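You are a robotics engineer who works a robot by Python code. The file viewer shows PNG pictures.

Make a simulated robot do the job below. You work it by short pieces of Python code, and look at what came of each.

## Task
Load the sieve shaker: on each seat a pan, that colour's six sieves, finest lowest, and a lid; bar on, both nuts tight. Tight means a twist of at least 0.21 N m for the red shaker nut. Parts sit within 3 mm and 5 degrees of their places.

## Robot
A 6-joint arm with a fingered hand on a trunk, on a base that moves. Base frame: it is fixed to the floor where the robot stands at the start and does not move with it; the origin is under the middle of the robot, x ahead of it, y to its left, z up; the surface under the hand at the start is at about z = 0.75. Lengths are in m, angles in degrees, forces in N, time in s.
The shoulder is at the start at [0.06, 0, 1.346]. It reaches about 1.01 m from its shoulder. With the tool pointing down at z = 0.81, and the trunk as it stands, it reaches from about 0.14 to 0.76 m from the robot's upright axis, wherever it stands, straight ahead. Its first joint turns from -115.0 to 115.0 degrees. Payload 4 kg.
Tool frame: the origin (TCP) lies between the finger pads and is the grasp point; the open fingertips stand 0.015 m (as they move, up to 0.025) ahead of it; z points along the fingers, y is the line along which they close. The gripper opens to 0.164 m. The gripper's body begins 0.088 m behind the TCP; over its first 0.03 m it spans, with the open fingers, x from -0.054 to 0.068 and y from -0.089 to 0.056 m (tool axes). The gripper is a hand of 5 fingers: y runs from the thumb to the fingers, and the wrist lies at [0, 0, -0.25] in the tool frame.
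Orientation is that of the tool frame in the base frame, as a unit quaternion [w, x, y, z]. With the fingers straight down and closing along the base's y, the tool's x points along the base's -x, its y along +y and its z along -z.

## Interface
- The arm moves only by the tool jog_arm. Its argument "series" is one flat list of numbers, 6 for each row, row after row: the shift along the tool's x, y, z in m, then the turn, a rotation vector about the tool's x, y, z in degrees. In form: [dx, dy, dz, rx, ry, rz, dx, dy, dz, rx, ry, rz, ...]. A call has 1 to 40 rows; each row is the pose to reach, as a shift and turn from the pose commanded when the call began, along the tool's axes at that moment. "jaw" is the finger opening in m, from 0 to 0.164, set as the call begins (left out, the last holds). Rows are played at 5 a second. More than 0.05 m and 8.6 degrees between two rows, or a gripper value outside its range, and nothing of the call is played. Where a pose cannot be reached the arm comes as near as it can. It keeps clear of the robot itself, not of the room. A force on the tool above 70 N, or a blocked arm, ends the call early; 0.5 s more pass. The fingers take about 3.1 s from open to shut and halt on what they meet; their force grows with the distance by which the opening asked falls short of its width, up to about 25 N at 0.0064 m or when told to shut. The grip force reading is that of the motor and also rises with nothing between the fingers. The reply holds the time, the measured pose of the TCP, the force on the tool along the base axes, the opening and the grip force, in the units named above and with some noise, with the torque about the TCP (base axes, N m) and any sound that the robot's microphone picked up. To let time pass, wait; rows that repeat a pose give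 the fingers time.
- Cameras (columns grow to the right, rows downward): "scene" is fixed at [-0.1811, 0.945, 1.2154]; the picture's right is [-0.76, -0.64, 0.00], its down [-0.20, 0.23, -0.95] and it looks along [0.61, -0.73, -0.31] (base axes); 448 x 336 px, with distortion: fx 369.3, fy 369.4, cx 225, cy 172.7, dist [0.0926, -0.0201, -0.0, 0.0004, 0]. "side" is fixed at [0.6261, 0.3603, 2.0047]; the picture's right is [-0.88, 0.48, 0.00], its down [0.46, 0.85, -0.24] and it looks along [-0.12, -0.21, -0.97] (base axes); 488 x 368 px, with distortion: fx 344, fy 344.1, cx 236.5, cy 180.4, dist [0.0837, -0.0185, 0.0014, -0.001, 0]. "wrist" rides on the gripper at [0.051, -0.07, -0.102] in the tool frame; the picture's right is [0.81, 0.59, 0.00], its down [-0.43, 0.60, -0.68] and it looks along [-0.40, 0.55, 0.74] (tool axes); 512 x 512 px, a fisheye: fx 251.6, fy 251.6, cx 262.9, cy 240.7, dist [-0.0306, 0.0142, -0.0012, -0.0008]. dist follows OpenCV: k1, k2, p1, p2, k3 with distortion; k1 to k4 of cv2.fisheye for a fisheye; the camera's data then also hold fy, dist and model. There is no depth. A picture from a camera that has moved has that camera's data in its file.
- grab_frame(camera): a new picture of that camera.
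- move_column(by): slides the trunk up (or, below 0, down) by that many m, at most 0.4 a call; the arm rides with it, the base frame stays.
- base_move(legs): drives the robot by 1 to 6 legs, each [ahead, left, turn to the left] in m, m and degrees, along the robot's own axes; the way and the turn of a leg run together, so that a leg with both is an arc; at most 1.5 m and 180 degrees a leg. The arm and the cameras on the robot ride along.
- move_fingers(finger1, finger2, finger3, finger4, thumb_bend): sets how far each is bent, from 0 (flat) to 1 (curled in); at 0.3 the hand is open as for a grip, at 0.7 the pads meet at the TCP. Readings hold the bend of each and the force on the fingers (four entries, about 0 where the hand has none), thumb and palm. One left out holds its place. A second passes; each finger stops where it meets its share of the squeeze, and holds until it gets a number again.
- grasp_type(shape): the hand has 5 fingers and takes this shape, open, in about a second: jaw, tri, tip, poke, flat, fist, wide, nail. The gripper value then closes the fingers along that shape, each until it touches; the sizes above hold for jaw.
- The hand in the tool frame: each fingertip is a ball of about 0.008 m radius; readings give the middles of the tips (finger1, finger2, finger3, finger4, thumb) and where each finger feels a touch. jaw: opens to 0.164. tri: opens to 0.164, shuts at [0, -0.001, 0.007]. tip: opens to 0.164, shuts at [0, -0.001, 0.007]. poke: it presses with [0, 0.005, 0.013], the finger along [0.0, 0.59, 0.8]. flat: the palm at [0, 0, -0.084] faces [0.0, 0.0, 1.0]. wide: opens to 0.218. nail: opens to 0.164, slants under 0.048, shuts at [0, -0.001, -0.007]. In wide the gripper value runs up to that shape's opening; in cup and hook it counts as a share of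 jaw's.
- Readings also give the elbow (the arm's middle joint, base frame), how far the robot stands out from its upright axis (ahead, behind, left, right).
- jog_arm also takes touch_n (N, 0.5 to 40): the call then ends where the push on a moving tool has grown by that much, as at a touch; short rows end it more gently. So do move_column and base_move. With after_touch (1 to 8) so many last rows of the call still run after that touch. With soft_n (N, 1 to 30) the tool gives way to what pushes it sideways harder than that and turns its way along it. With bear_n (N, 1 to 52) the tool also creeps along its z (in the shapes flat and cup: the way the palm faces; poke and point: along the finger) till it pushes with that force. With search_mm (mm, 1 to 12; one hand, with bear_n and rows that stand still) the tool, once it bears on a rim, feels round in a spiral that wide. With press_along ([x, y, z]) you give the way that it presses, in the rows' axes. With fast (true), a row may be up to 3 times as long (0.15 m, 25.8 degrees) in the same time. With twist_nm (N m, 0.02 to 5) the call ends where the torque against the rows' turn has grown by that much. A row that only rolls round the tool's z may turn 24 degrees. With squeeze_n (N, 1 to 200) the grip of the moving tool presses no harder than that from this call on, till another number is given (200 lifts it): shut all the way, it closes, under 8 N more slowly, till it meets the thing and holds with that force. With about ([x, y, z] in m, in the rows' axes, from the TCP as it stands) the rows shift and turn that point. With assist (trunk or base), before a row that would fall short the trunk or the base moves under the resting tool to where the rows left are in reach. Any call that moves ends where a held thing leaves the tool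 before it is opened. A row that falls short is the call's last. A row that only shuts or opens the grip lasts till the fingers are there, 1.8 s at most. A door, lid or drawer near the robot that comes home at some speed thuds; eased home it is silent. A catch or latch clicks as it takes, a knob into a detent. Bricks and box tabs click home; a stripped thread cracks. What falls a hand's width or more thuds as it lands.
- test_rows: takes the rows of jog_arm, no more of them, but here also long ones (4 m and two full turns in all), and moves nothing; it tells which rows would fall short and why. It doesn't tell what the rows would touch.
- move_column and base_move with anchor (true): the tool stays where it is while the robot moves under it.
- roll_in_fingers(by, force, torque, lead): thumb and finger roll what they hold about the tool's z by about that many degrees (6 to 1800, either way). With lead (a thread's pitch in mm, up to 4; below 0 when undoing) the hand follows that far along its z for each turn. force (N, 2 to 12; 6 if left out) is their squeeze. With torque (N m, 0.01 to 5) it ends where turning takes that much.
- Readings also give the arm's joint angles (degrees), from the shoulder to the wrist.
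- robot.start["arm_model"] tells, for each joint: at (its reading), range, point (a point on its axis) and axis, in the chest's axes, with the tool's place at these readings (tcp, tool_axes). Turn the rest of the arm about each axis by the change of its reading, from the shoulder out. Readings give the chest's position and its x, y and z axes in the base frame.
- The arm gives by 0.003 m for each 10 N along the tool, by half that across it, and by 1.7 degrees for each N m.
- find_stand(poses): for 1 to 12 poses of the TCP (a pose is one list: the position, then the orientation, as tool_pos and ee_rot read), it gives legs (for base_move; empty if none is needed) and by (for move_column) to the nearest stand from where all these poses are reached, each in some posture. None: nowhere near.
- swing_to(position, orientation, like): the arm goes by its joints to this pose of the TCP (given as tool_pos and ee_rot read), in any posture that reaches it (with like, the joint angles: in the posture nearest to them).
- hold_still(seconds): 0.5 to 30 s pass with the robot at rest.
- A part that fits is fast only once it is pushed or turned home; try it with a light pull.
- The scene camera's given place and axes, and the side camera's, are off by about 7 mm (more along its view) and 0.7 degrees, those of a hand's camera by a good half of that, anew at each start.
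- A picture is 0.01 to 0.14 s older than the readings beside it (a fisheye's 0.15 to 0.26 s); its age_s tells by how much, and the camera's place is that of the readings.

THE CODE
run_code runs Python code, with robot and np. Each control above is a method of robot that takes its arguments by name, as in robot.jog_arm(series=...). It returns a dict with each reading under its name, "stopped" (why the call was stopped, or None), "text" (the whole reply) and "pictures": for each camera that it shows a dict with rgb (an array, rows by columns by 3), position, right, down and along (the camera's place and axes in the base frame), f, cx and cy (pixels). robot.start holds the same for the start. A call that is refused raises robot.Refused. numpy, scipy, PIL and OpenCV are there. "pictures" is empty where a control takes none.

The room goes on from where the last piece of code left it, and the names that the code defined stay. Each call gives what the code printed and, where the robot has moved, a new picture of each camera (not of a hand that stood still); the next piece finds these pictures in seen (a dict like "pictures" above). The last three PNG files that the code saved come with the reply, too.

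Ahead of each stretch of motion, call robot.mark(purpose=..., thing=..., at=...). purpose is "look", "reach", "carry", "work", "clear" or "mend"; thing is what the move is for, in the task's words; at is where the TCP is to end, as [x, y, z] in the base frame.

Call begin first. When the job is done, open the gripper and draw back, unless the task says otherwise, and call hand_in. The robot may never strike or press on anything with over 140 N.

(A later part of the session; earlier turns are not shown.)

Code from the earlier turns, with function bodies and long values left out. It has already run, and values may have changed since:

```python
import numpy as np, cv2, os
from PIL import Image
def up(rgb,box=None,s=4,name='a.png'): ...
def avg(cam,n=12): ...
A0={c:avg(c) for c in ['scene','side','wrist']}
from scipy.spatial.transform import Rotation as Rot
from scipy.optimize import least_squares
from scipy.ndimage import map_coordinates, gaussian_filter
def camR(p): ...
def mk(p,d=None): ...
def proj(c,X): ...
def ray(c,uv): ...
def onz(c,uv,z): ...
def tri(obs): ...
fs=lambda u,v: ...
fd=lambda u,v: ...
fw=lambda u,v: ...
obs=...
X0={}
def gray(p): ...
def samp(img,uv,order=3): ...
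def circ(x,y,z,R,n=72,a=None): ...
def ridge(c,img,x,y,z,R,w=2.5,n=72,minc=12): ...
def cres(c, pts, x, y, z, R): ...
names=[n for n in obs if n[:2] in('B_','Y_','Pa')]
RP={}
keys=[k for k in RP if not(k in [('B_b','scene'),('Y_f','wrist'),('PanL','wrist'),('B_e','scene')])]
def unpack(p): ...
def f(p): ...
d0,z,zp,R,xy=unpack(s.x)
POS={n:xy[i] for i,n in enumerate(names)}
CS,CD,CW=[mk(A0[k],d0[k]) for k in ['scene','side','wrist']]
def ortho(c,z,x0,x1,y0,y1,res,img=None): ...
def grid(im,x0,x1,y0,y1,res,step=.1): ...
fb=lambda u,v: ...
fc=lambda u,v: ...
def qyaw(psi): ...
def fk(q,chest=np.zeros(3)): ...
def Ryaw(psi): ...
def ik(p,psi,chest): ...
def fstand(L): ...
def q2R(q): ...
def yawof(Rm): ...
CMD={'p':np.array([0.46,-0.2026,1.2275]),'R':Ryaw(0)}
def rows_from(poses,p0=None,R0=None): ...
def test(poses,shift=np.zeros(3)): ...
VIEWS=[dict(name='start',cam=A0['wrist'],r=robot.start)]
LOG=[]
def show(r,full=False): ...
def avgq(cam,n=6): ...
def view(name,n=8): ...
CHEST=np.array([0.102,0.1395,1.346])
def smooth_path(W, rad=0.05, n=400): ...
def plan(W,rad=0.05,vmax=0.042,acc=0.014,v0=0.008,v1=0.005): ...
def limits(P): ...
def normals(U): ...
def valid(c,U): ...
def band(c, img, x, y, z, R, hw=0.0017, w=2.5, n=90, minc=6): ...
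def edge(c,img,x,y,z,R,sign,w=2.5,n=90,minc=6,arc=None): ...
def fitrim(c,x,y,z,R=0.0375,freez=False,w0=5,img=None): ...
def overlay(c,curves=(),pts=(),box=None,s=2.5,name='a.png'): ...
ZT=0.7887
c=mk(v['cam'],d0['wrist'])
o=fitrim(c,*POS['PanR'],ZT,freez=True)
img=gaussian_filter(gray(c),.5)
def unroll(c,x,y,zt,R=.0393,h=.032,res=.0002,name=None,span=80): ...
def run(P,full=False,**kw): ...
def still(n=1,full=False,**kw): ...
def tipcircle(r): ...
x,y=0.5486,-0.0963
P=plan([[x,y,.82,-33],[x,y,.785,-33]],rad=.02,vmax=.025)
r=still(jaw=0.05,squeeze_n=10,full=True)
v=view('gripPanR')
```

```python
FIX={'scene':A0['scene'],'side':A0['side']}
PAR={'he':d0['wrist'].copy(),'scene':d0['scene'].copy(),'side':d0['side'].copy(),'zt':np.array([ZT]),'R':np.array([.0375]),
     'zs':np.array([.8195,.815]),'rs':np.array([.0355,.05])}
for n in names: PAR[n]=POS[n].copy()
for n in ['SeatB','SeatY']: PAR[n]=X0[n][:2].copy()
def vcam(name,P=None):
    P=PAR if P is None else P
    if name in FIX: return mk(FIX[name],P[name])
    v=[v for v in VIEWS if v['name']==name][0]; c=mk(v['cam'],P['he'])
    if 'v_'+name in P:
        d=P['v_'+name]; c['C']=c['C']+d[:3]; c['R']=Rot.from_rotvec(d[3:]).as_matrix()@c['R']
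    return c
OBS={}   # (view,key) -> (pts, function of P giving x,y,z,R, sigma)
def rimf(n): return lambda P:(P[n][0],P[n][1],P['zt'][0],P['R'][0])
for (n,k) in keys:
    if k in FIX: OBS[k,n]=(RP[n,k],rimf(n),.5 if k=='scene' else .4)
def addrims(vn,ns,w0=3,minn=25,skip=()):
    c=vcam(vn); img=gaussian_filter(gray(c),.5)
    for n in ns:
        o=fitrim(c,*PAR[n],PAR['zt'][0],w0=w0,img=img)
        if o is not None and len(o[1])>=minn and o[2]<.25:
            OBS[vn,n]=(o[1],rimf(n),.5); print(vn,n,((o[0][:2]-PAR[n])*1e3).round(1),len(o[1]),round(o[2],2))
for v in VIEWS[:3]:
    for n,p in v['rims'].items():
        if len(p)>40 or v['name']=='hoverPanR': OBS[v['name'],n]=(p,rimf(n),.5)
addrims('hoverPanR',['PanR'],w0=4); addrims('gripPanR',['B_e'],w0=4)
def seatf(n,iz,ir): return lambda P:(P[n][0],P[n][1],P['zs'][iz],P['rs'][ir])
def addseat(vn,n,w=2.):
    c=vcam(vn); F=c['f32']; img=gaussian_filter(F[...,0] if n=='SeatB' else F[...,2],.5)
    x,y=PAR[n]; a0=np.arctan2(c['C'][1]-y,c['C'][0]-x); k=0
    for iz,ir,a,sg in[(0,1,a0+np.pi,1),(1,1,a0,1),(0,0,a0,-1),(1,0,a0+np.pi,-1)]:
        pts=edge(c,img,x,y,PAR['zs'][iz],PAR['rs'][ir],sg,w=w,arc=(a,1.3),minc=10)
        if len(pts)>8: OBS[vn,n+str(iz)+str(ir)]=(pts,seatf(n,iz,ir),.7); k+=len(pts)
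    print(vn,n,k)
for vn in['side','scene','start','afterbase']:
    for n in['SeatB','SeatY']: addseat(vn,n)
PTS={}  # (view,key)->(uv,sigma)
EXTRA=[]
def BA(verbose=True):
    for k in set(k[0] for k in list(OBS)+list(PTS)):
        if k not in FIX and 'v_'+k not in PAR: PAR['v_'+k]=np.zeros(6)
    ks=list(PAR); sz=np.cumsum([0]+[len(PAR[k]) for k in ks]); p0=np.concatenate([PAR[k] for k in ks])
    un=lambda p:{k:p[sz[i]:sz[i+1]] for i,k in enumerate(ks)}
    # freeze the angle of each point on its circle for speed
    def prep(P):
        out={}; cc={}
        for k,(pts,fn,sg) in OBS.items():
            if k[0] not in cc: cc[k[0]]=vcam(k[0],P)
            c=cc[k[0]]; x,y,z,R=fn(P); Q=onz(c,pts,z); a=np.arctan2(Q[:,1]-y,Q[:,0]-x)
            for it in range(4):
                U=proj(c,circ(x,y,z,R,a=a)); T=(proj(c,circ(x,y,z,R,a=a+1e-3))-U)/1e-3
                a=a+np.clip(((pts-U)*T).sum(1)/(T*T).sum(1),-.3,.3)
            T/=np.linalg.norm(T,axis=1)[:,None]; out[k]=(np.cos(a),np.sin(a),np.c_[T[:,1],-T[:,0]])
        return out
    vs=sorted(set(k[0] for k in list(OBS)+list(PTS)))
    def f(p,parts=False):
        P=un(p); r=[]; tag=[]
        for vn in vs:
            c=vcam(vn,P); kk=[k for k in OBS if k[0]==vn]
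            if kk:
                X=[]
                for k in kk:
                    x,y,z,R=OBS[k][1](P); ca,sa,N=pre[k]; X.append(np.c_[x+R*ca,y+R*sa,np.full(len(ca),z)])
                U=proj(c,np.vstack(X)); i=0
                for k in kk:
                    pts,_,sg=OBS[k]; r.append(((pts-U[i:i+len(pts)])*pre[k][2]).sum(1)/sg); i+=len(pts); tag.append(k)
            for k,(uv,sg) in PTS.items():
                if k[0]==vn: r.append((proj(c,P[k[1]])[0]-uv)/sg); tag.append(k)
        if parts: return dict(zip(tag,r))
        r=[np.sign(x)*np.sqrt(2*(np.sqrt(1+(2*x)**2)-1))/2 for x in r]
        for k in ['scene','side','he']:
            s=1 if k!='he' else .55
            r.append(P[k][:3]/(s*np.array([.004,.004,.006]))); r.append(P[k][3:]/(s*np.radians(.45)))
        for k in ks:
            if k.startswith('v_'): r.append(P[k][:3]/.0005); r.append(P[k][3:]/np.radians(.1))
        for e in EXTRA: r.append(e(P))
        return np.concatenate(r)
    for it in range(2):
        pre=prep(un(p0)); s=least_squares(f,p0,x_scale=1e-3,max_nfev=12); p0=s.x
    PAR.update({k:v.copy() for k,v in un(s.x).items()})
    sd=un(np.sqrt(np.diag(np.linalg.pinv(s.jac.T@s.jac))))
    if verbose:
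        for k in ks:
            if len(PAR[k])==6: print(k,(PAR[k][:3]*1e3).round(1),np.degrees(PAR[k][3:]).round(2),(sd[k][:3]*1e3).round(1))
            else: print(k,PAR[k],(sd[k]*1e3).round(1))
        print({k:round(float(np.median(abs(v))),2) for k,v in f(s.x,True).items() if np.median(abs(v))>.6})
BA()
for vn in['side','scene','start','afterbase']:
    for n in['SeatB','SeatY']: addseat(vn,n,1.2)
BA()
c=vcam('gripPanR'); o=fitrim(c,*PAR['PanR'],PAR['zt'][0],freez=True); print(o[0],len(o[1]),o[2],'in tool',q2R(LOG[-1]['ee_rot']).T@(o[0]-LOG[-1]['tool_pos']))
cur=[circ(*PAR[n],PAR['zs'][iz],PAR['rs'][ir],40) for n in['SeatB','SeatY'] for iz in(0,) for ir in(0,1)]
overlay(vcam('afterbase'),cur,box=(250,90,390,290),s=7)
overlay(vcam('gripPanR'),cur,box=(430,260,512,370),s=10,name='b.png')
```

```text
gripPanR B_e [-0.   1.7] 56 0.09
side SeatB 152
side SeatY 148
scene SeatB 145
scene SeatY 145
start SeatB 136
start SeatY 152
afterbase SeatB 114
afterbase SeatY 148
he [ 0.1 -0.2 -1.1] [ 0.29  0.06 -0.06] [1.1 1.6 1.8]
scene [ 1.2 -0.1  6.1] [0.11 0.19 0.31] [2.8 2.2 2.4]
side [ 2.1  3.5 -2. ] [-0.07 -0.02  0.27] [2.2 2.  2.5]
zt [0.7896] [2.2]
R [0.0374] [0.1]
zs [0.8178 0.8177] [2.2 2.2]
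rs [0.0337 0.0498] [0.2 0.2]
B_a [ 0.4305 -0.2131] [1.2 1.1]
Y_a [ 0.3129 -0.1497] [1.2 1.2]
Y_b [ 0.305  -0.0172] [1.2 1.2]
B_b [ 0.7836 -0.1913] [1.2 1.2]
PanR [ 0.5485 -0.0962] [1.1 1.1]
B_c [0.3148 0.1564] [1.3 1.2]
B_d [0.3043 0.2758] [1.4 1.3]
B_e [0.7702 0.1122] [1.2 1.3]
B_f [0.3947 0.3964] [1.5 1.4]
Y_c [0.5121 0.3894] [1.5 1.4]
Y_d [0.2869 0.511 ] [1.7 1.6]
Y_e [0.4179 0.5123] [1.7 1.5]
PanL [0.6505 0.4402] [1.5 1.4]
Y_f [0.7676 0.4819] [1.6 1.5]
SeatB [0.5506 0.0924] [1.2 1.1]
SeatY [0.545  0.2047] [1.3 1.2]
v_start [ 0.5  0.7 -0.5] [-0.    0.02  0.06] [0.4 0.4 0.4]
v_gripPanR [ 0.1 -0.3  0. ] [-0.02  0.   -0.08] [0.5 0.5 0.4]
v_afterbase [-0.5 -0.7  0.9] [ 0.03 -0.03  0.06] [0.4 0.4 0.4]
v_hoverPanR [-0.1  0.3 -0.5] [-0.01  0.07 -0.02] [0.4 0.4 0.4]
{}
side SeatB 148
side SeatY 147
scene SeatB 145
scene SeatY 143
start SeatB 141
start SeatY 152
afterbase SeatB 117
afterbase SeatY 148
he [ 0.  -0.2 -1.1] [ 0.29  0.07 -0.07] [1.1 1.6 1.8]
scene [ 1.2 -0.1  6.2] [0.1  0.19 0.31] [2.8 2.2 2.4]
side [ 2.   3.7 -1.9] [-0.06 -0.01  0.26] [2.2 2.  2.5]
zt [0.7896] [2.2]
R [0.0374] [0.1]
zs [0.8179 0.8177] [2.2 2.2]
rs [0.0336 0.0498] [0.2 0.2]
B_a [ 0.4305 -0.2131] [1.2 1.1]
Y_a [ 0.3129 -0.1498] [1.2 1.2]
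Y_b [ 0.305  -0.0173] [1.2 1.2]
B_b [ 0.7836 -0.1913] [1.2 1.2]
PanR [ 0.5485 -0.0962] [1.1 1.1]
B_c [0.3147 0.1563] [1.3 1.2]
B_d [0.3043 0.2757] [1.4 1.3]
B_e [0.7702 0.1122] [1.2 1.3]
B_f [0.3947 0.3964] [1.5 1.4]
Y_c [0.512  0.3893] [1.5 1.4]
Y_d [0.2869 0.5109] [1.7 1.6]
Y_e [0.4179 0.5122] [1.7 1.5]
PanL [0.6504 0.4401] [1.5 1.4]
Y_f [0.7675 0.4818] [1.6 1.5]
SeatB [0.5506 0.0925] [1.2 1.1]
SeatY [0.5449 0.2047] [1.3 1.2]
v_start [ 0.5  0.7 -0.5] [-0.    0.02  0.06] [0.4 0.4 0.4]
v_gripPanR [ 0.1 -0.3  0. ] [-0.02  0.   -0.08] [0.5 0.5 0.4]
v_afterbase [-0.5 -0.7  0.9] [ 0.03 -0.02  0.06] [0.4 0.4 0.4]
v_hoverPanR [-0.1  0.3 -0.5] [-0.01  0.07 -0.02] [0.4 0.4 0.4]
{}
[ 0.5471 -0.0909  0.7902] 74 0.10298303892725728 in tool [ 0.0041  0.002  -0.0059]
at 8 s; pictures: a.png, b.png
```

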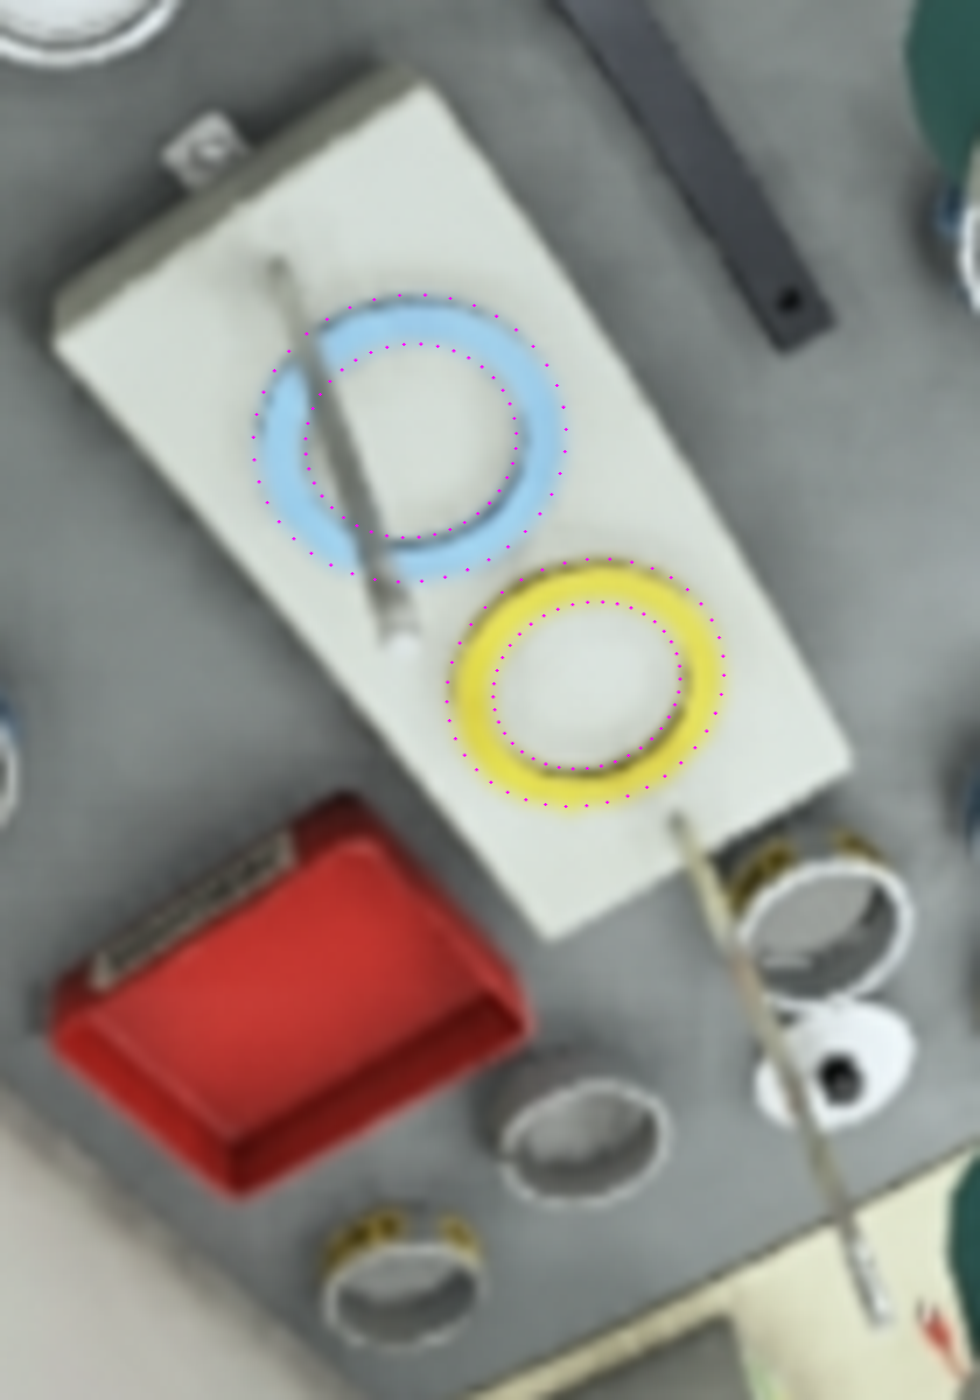

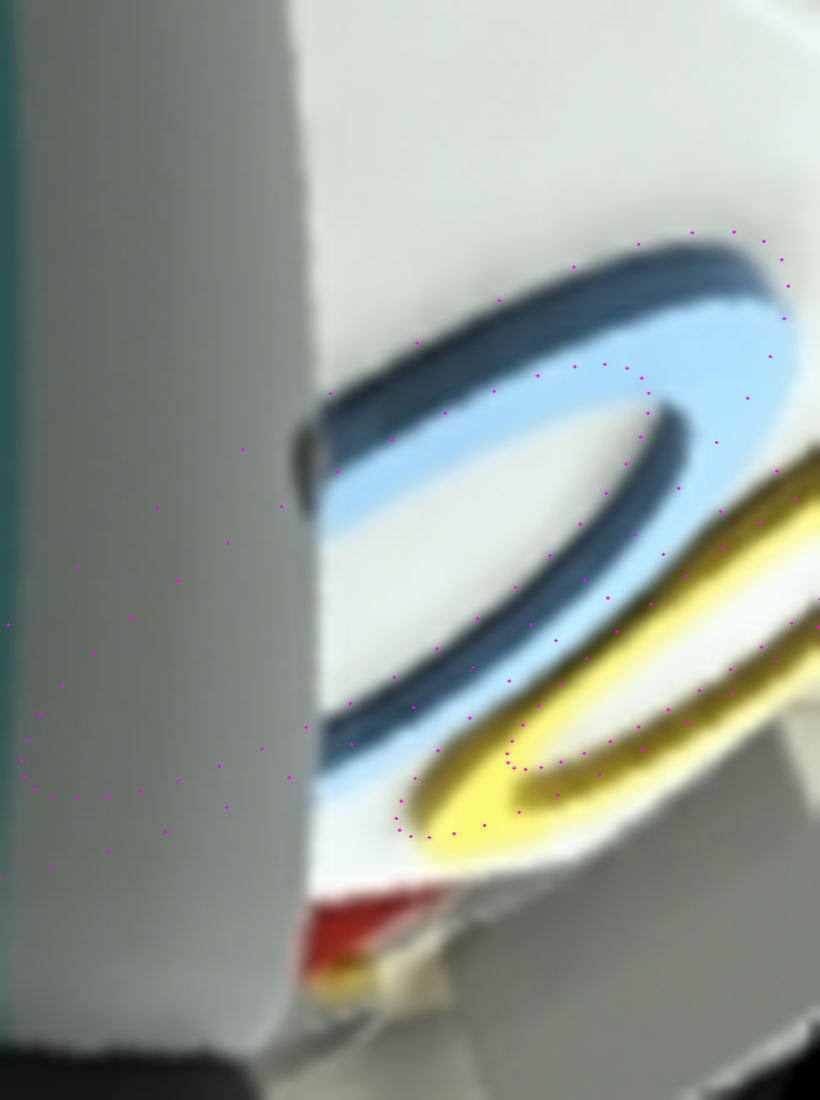

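```python
def toolpose(vn,P):
    v=[v for v in VIEWS if v['name']==vn][0]; p=np.array(v['r']['tool_pos']); Rm=camR(v['cam'])@RCT.T
    if 'v_'+vn in P:
        d=P['v_'+vn]; C=np.array(v['cam']['position']); Rd=Rot.from_rotvec(d[3:]).as_matrix(); p=C+d[:3]+Rd@(p-C); Rm=Rd@Rm
    return p,Rm
RCT=Rot.from_matrix([q2R(v['r']['ee_rot']).T@camR(v['cam']) for v in VIEWS]).mean().as_matrix()
print(RCT.T,[q2R(v['r']['ee_rot']).T@(v['cam']['position']-v['r']['tool_pos']) for v in VIEWS])
def addheld(vn,guess,xy):
    c=vcam(vn); o=fitrim(c,*guess,freez=True); key='held_'+vn; PAR[key]=o[0].copy()
    OBS[vn,key]=(o[1],lambda P:(*P[key],P['R'][0]),.5)
    def e(P):
        p,Rm=toolpose(vn,P); return ((Rm.T@(P[key]-p))[:2]-xy)/.0003
    EXTRA.append(e); return key
addheld('gripPanR',o[0],np.array([-.0004,.0002]))
EXTRA.append(lambda P:np.array([(P['held_gripPanR'][2]-P['zt'][0])/.0004]))
addrims('hoverPanR',['PanR'],w0=6)
o2=fitrim(vcam('hoverPanR'),*PAR['PanR'],PAR['zt'][0],freez=True,w0=6); print(o2[0],len(o2[1]),o2[2]); OBS['hoverPanR','PanR']=(o2[1],rimf('PanR'),.5)
for k in list(OBS):
    if k[1].startswith('Seat'): del OBS[k]
for k in['SeatB','SeatY','zs','rs']: PAR.pop(k)
BA()
# seats by render and compare
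def ringfit(views,p0):
    data=[]
    for vn,n,mf in views:
        c=vcam(vn); i=0 if n=='B' else 2
        U=proj(c,np.vstack([circ(p0[i],p0[i+1],z,.0555) for z in(p0[4],p0[5])])); h,w=c['rgb'].shape[:2]
        x0,y0=np.maximum(U.min(0).astype(int)-3,0); x1,y1=np.minimum(U.max(0).astype(int)+4,[w,h])
        m=np.zeros((h,w),np.uint8); cv2.fillConvexPoly(m,cv2.convexHull(U.round().astype(np.int32)),1)
        uu,vv=np.meshgrid(np.arange(w),np.arange(h)); m=(m>0)&mf(uu,vv); m=m[y0:y1,x0:x1]
        ss=3; us=(np.arange((x1-x0)*ss)+.5)/ss-.5+x0; vs=(np.arange((y1-y0)*ss)+.5)/ss-.5+y0; uu,vv=np.meshgrid(us,vs)
        D=ray(c,np.c_[uu.ravel(),vv.ravel()]).reshape(uu.shape+(3,)); pix=np.linalg.norm(c['C']-[p0[i],p0[i+1],p0[4]])/c['f']/ss
        data.append((c,i,D[...,:2]/D[...,2:],m,c['f32'][y0:y1,x0:x1],ss,pix))
    def f(p):
        r=[]
        for c,i,D,m,F,ss,pix in data:
            rr=lambda z:np.linalg.norm(c['C'][:2]+D*(z-c['C'][2])-p[i:i+2],axis=2); st=lambda d:np.clip(d/pix/1.2+.5,0,1)
            rt,rb=rr(p[4]),rr(p[5]); top=st(rt-p[6])*st(p[7]-rt); wall=st(p[6]-rt)*st(rb-p[6])+st(rt-p[7])*st(p[7]-rb)
            dn=lambda a:gaussian_filter(a.reshape(a.shape[0]//ss,ss,-1,ss).mean((1,3)),.65)
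            A=np.c_[dn(top)[m],dn(wall)[m],np.ones(m.sum())]; Y=F[m].mean(1,keepdims=True)*.7+F[m]*.3
            co=np.linalg.lstsq(A,Y,rcond=None)[0]; r.append((A@co-Y).ravel()/6)
        return np.concatenate(r)
    s=least_squares(f,p0,loss='cauchy',x_scale=1e-3,diff_step=None); return s.x,np.median(abs(s.fun))*6
al=lambda u,v:u>-1
p0=np.array([.551,.090,.5455,.202,.822,.817,.0355,.049])
vw=[(vn,n,al) for vn in['side','scene','start','afterbase'] for n in'BY']
pr,e=ringfit(vw,p0); print(pr,e)
pr,e=ringfit(vw+[('gripPanR','B',lambda u,v:(u>466)&(np.hypot(u-263,v-241)<262)),('hoverPanR','Y',lambda u,v:(u>479))],pr); print(pr,e)
cur=[circ(pr[i],pr[i+1],pr[4],pr[6+ir],40) for i in(0,2) for ir in(0,1)]
overlay(vcam('afterbase'),cur,box=(270,115,370,215),s=10)
overlay(vcam('gripPanR'),cur,box=(430,260,512,370),s=10,name='b.png')
```

```text
[[ 0.8082  0.589  -0.0012]
 [-0.4343  0.5945 -0.6768]
 [-0.3979  0.5475  0.7362]] [array([ 0.0507, -0.0687, -0.102 ]), array([ 0.0501, -0.0678, -0.1019]), array([ 0.0493, -0.0691, -0.1013]), array([ 0.0514, -0.0691, -0.1022])]
hoverPanR PanR [-0.1  0. ] 86 0.1
[ 0.5484 -0.0962  0.7897] 86 0.09254330178426778
he [-4.8  0.4  0.2] [ 0.28  0.09 -0.08] [0.4 1.4 1.6]
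scene [ 0.9 -1.4 12.5] [0.1  0.17 0.3 ] [2.6 2.1 1.9]
side [-2.   2.6  0.3] [-0.06 -0.04  0.24] [2.1 1.9 2.4]
zt [0.7895] [2.2]
R [0.0374] [0.1]
B_a [ 0.4343 -0.2158] [0.5 0.5]
Y_a [ 0.3168 -0.1525] [0.6 0.6]
Y_b [ 0.3088 -0.0202] [0.6 0.7]
B_b [ 0.7869 -0.1938] [0.7 0.8]
PanR [ 0.552 -0.099] [0.5 0.4]
B_c [0.3185 0.1532] [0.8 0.8]
B_d [0.308  0.2724] [1.  0.9]
B_e [0.7733 0.1092] [0.7 0.8]
B_f [0.3982 0.3928] [1.2 0.9]
Y_c [0.5154 0.3858] [1.1 0.9]
Y_d [0.2906 0.5071] [1.4 1.1]
Y_e [0.4214 0.5085] [1.4 1. ]
PanL [0.6535 0.4365] [1.2 1. ]
Y_f [0.7704 0.4782] [1.4 1.1]
v_start [ 0.1  0.2 -0.3] [-0.05  0.06  0.07] [0.4 0.4 0.4]
v_gripPanR [ 0.2 -0.  -0. ] [ 0.03 -0.08 -0.04] [0.5 0.5 0.4]
v_afterbase [-1.  -1.4  0.9] [-0.02  0.03  0.06] [0.4 0.4 0.4]
v_hoverPanR [ 0.6  1.3 -0.5] [ 0.03  0.06 -0.  ] [0.4 0.4 0.4]
held_gripPanR [ 0.55   -0.0946  0.7899] [0.5 0.5 2.1]
{}
[0.5543 0.0891 0.5483 0.2008 0.8222 0.8173 0.0351 0.0486] 5.533188089743987
[0.5537 0.089  0.5482 0.2006 0.8227 0.817  0.0353 0.0484] 5.980534332038047
at 8 s; pictures: a.png, b.png
```

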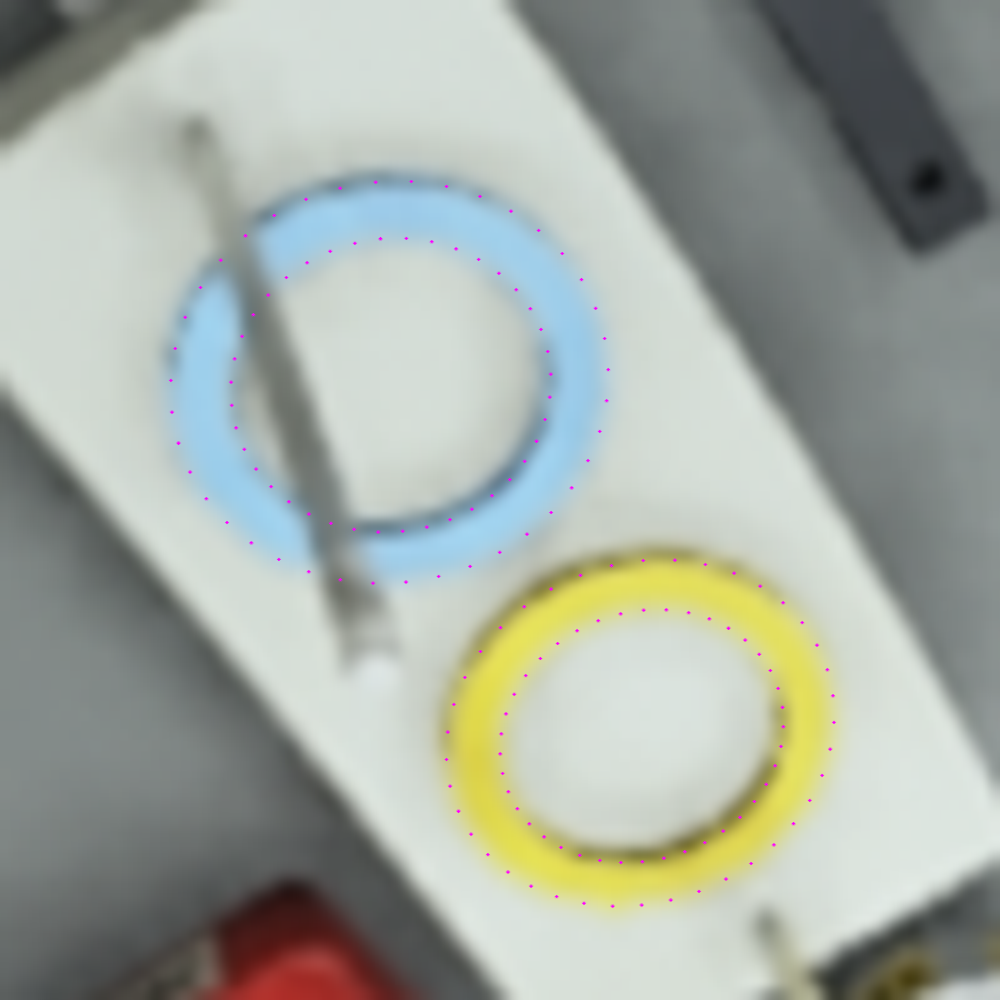

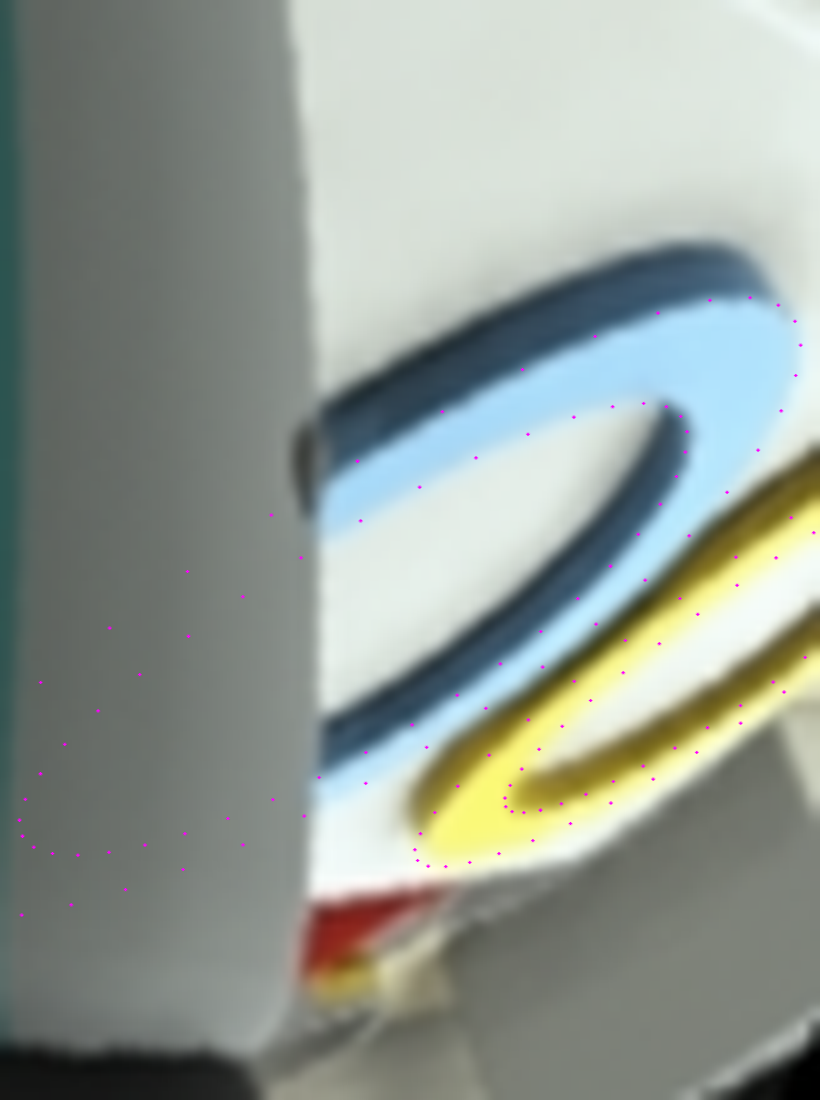

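```python
SEAT={'B':np.array([.5540,.0890]),'Y':np.array([.5483,.2007])}; ZS=(.8225,.817)
def ctool(vn):
    c=vcam(vn); p,Rm=toolpose(vn,PAR); c=dict(c); c['C']=Rm.T@(c['C']-p); c['R']=Rm.T@c['R']; return c
for vn,l in[('hoverPanR',[(1070,427),(935,333)]),('gripPanR',[(1010,452),(870,385)]),('afterbase',[(1080,424),(1013,267)])]:
    c=ctool(vn); u=np.array([np.cos(np.radians(-18)),np.sin(np.radians(-18)),0]); nrm=np.array([u[1],-u[0],0])
    for uv in l:
        d=ray(c,np.array(uv)/2.5-.5)[0]; t=(.009-c['C']@nrm)/(d@nrm); X=c['C']+t*d; print(vn,round(X@u,4),round(X[2],4))
print(ctool('gripPanR')['C'])
CS,CD,CW=vcam('scene'),vcam('side'),vcam('start')
for n,(a,b,c) in obs.items():
    if n in names: continue
    o=[(CS,fs(*a)),(CD,fd(*b))]+([(CW,fw(*c))] if c else [])
    X,e=tri(o); X0[n]=X; print(n,X,*e)
for n,a,b,c in[('NearL bot',(660,550),None,None)]: pass
for nm,b in[('shFR',(570,423)),('shBR',(439,500)),('shBL',(612,789)),('shFL',(746,703))]: print(nm,onz(CD,fd(*b),.817))
for nm,b in[('tr',(530,741)),('tr',(380,850)),('tr',(457,972)),('tr',(610,862))]: print(nm,onz(CD,fd(*b),.795))
print('wall',onz(vcam('hoverPanR'),[[500/2.5,840/2.5],[900/2.5,880/2.5],[140/2.5,250/2.5]],.753))
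```

```text
hoverPanR 0.0719 -0.0528
hoverPanR 0.0693 -0.0198
gripPanR 0.0674 -0.0506
gripPanR 0.0587 -0.0186
afterbase 0.0731 -0.0559
afterbase 0.0844 -0.026
[ 0.0474 -0.0717 -0.1022]
LidR [ 0.7158 -0.0337  0.7815] [0.3 0.3] [-0.1 -0.2] [-0.   0.7]
LidL [0.5385 0.4853 0.7795] [0.5 1.1] [-0.3 -0.4] [-0.   0.9]
Nut1 [ 0.6079 -0.2148  0.7733] [0.2 0.1] [0. 0.] [-0.2  0.3]
Nut2 [ 0.6859 -0.1589  0.7733] [0.3 0.1] [-0.1  0. ] [-0.   0.4]
SeatB [0.5539 0.0877 0.8205] [0.3 0.4] [-0.  -0.2] [-0.2  0.7]
SeatY [0.5485 0.1999 0.8208] [0.2 0.4] [ 0.1 -0.3] [-0.2  0.6]
RodBtop [0.5572 0.0195 1.0533] [0.  0.2] [-0.2 -0.1] [0.4 0.3]
RodYtop [0.5449 0.2703 1.0503] [0.3 1. ] [-0.1 -0.3] [-0.   1.2]
RodBbot [0.5583 0.0181 0.8168] [-0.2  0.3] [ 0.  -0.5] [-0.   0.5]
RodYbot [0.5447 0.272  0.817 ] [0.1 0.3] [ 0.1 -0.3] [-0.2  0.4]
H1 [ 0.4295 -0.1206  0.7682] [-0.1 -0.2] [0.3 0.2] [-0.3 -0.4]
H2 [0.4168 0.1334 0.7689] [ 0.1 -0.1] [0.  0.1] [-0.1 -0. ]
shFR [[ 0.4901 -0.0054  0.817 ]]
shBR [[0.6264 0.002  0.817 ]]
shBL [[0.612  0.2981 0.817 ]]
shFL [[0.4765 0.2899 0.817 ]]
tr [[0.6546 0.2268 0.795 ]]
tr [[0.808  0.2461 0.795 ]]
tr [[0.7948 0.3648 0.795 ]]
tr [[0.642  0.3492 0.795 ]]
wall [[ 0.9009 -0.088   0.753 ]
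 [ 0.8793  0.2676  0.753 ]
 [ 0.54   -0.3134  0.753 ]]
at 8 s; pictures: none, as the robot has not moved
```

```python
ROD={'B':np.array([.5577,.0184]),'Y':np.array([.5447,.2715])}; ZROD=1.054; ZTAB=.754
TABLE={n:PAR[n].copy() for n in names}; TABLE.pop('PanR')
STACK={'B':.8225,'Y':.8225}
MISC={'LidR':1,'LidL':1,'Nut1':1,'Nut2':1,'bar':1}
def sd_cyl(X,xy,R,z1):
    a=np.hypot(X[:,0]-xy[0],X[:,1]-xy[1])-R; b=X[:,2]-z1
    return np.minimum(np.maximum(a,b),0)+np.hypot(np.maximum(a,0),np.maximum(b,0))
def sd_box(X,c,h,ang,z1):
    ca,sa=np.cos(np.radians(ang)),np.sin(np.radians(ang)); d=X[:,:2]-c
    q=np.c_[abs(d@[ca,sa])-h[0],abs(d@[-sa,ca])-h[1],X[:,2]-z1]
    return np.linalg.norm(np.maximum(q,0),axis=1)+np.minimum(q.max(1),0)
def obstacles(X):
    o={'rod'+k:sd_cyl(X,ROD[k],.005,ZROD) for k in ROD}
    for k in STACK: o['stack'+k]=sd_cyl(X,SEAT[k],.0395 if STACK[k]>.83 else .0485,STACK[k])
    for n,p in TABLE.items(): o[n]=sd_cyl(X,p,.0395,.7895)
    o['shaker']=sd_box(X,np.array([.5513,.1448]),(.069,.149),2.9,.817)
    o['tray']=sd_box(X,np.array([.725,.297]),(.079,.063),5.5,.797)
    o['table']=X[:,2]-ZTAB
    o['wallF']=.886-.047*(X[:,1]+.29)-X[:,0]; o['wallR']=X[:,1]+.324-.047*(X[:,0]-.25)
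    for n in('LidR','LidL'):
        if n in MISC: o[n]=np.minimum(sd_cyl(X,X0[n][:2],.04,.765),sd_cyl(X,X0[n][:2],.012,.783))
    for n in('Nut1','Nut2'):
        if n in MISC: o[n]=sd_cyl(X,X0[n][:2],.018,.774)
    if 'bar' in MISC: o['bar']=sd_box(X,(X0['H1'][:2]+X0['H2'][:2])/2,(.013,.148),2.9,.769)
    return o
def handspheres(w,fingers=(-18,54,126,198,270)):
    rt=w/2+.008; rp=np.interp(rt,[.008,.025,.044,.06,.09],[.052,.061,.0674,.072,.0735]); rd=np.interp(rt,[.008,.044,.06,.09],[.028,.0587,.0693,.0844])
    J=np.array([[.046,-.092,.011],[rp,-.052,.0115],[rd,-.019,.0095],[rt,.007,.009]]); S=[]
    for a in fingers:
        u=np.array([np.cos(np.radians(a)),np.sin(np.radians(a))])
        for i in range(3):
            for t in np.linspace(0,1,6):
                j=J[i]*(1-t)+J[i+1]*t; S.append([*(u*j[0]),j[1],j[2]])
    for z,r in[(-.093,.056),(-.105,.056),(-.12,.049),(-.14,.036),(-.17,.033),(-.2,.038),(-.225,.05),(-.25,.052),(-.275,.05)]:
        for a in np.arange(0,6.28,.2): S.append([(r-.005)*np.cos(a),(r-.005)*np.sin(a),z,.005])
    for t in np.linspace(.6,1,4): S.append([.052*t,-.075*t,-.112,.008])
    S.append([.054,-.078,-.109,.02])
    return np.array(S)
def heldspheres(ztop=-.0058,h=.0355,R=.0393):
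    return np.array([[(R-.002)*np.cos(a),(R-.002)*np.sin(a),z,.002] for a in np.arange(0,6.28,.1) for z in(ztop+.002,ztop+h/2,ztop+h-.002)])
def clear(P,w,held=None,ignore=(),thr=.02,fingers=(-18,54,126,198,270)):
    P=np.vstack([[*CMD['p'],yawof(CMD['R'])],P]); t=np.linspace(0,len(P)-1,5*len(P)); Pi=np.array([np.interp(t,np.arange(len(P)),P[:,k]) for k in range(4)]).T
    best={}
    for tt,p in zip(t,Pi):
        ww=w(tt) if callable(w) else w
        for tag,S in(('hand',handspheres(ww,fingers)),('held',held)):
            if S is None: continue
            X=p[:3]+S[:,:3]@Ryaw(p[3]).T
            for k,d in obstacles(X).items():
                if k in ignore or (tag,k) in ignore: continue
                m=(d-S[:,3]).min()
                if m<best.get((tag,k),(9,))[0]: best[tag,k]=(m,tt)
    return {k[0]+':'+k[1]:(round(float(v[0])*1e3,1),round(float(v[1]),1)) for k,v in best.items() if v[0]<thr}
sx,sy=SEAT['B']; x,y,z=CMD['p']
PSI={'B':-33,'Y':3}
P=plan([[x,y,.835,-33],[.445,-.06,.885,-33],[.445,.105,.895,-33],[sx-.02,sy+.02,.89,-33],[sx,sy,.875,-33],[sx,sy,.862,-33]],rad=[.03,.06,.05,.02,.01],vmax=.036)
print(P,limits(P),clear(P,.072,heldspheres()))
```

```text
[[  0.5495  -0.0948   0.7986 -33.    ]
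 [  0.5455  -0.0935   0.8258 -33.    ]
 [  0.5212  -0.0854   0.8485 -33.    ]
 [  0.491   -0.0751   0.863  -33.    ]
 [  0.4643  -0.0571   0.8764 -33.    ]
 [  0.4484  -0.0277   0.8854 -33.    ]
 [  0.445    0.0069   0.8891 -33.    ]
 [  0.445    0.0419   0.8912 -33.    ]
 [  0.4478   0.0767   0.8931 -33.    ]
 [  0.4695   0.1027   0.8934 -33.    ]
 [  0.5039   0.1076   0.8917 -33.    ]
 [  0.5373   0.1039   0.8864 -33.    ]
 [  0.5526   0.0904   0.8732 -33.    ]
 [  0.554    0.089    0.862  -33.    ]] rows 14 J4 101..136 J6 -5..11 J7 -90..-62 err 0.0001 {'hand:rodB': (10.3, 14.0), 'hand:shaker': (16.3, 0.0), 'hand:table': (14.2, 0.0), 'held:stackB': (9.8, 14.0), 'held:shaker': (15.3, 14.0), 'held:table': (0.5, 0.0)}
at 8 s; pictures: none, as the robot has not moved
```

```python
robot.mark(purpose='carry',thing='pan onto the blue seat',at=[float(sx),float(sy),0.847])
r=run(P,full=True)
v=view('hoverSeatB')
print(tipcircle(r))
c=vcam('hoverSeatB'); p,Rm=toolpose('hoverSeatB',PAR)
o=fitrim(c,*(p+Rm@[0,0,-.0058]),freez=True); print(o[0],len(o[1]),o[2],'in tool',Rm.T@(o[0]-p),'cam in tool',Rm.T@(v['cam']['position']-p))
cur=[circ(*SEAT[k],ZS[0],R_,60) for k in 'BY' for R_ in(.0353,.0484)]
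overlay(c,cur,box=(150,90,400,330),s=5)
overlay(mk(v['scene'],PAR['scene']),[],box=(180,120,260,200),s=14,name='b.png')
```

```text
t 11.6 stop None p [0.5536, 0.0882, 0.8622] yaw -32.99 tilt [-0.08  0.14] F [-0.1, 0.4, -1.3] M [-0.03, 0.0, 0.02] w 0.0716 g 9.9
clock: 11.6
tool_pos: [0.5536, 0.0882, 0.8622]
ee_rot: [-0.001, 0.284, 0.959, -0.001]
contact_force: [-0.1, 0.4, -1.3]
moment: [-0.03, 0.0, 0.02]
width: 0.0716
finger_force: 9.9
shape: jaw
bend: [0.53, 0.53, 0.52, 0.52, 0.52]
finger forces: [8.2, 8.9, 10.4, 10.4, 10.0, 0.0]
fingertips: [[0.0401, -0.0125, 0.0058], [0.0257, 0.0343, 0.006], [-0.0262, 0.035, 0.0061], [-0.0421, -0.0142, 0.0061], [-0.0006, -0.0441, 0.007]]
touch: [[0.035, -0.0123, 0.0058], [0.0215, 0.0315, 0.0053], [-0.022, 0.0317, 0.006], [-0.0378, -0.0132, 0.0076], [-0.0015, -0.039, 0.0069]]
joint angles: [7.4, 55.8, 0.0, 118.1, -0.4, 6.2, -64.0]
elbow: [0.4741, 0.1006, 1.5136]
joints allow a turn about the tool's z of: [240.0, -110.0]
trunk travel left (down, up): [-0.874, 0.116]
robot x, y, heading: [0.1011, 0.1382, 0.0]
stands out: [0.532, 0.342, 0.308, 0.308]
chest position: [0.1031, 0.1402, 1.3444]
chest axes: [[1.0, 0.0001, -0.0016], [-0.0001, 1.0, -0.0006], [0.0016, 0.0006, 1.0]]
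   off aim mm [-0.4 -0.8  0.2]
(array([-0.0011, -0.0003,  0.0434]), array([-0.0005,  0.0004, -0.0001, -0.0002,  0.0004]))
[0.5534 0.0874 0.8687] 62 0.1094901031779814 in tool [-0.0003 -0.0008 -0.0065] cam in tool [ 0.0518 -0.0705 -0.1034]
at 12 s; pictures: scene, wrist, side, a.png, b.png
```

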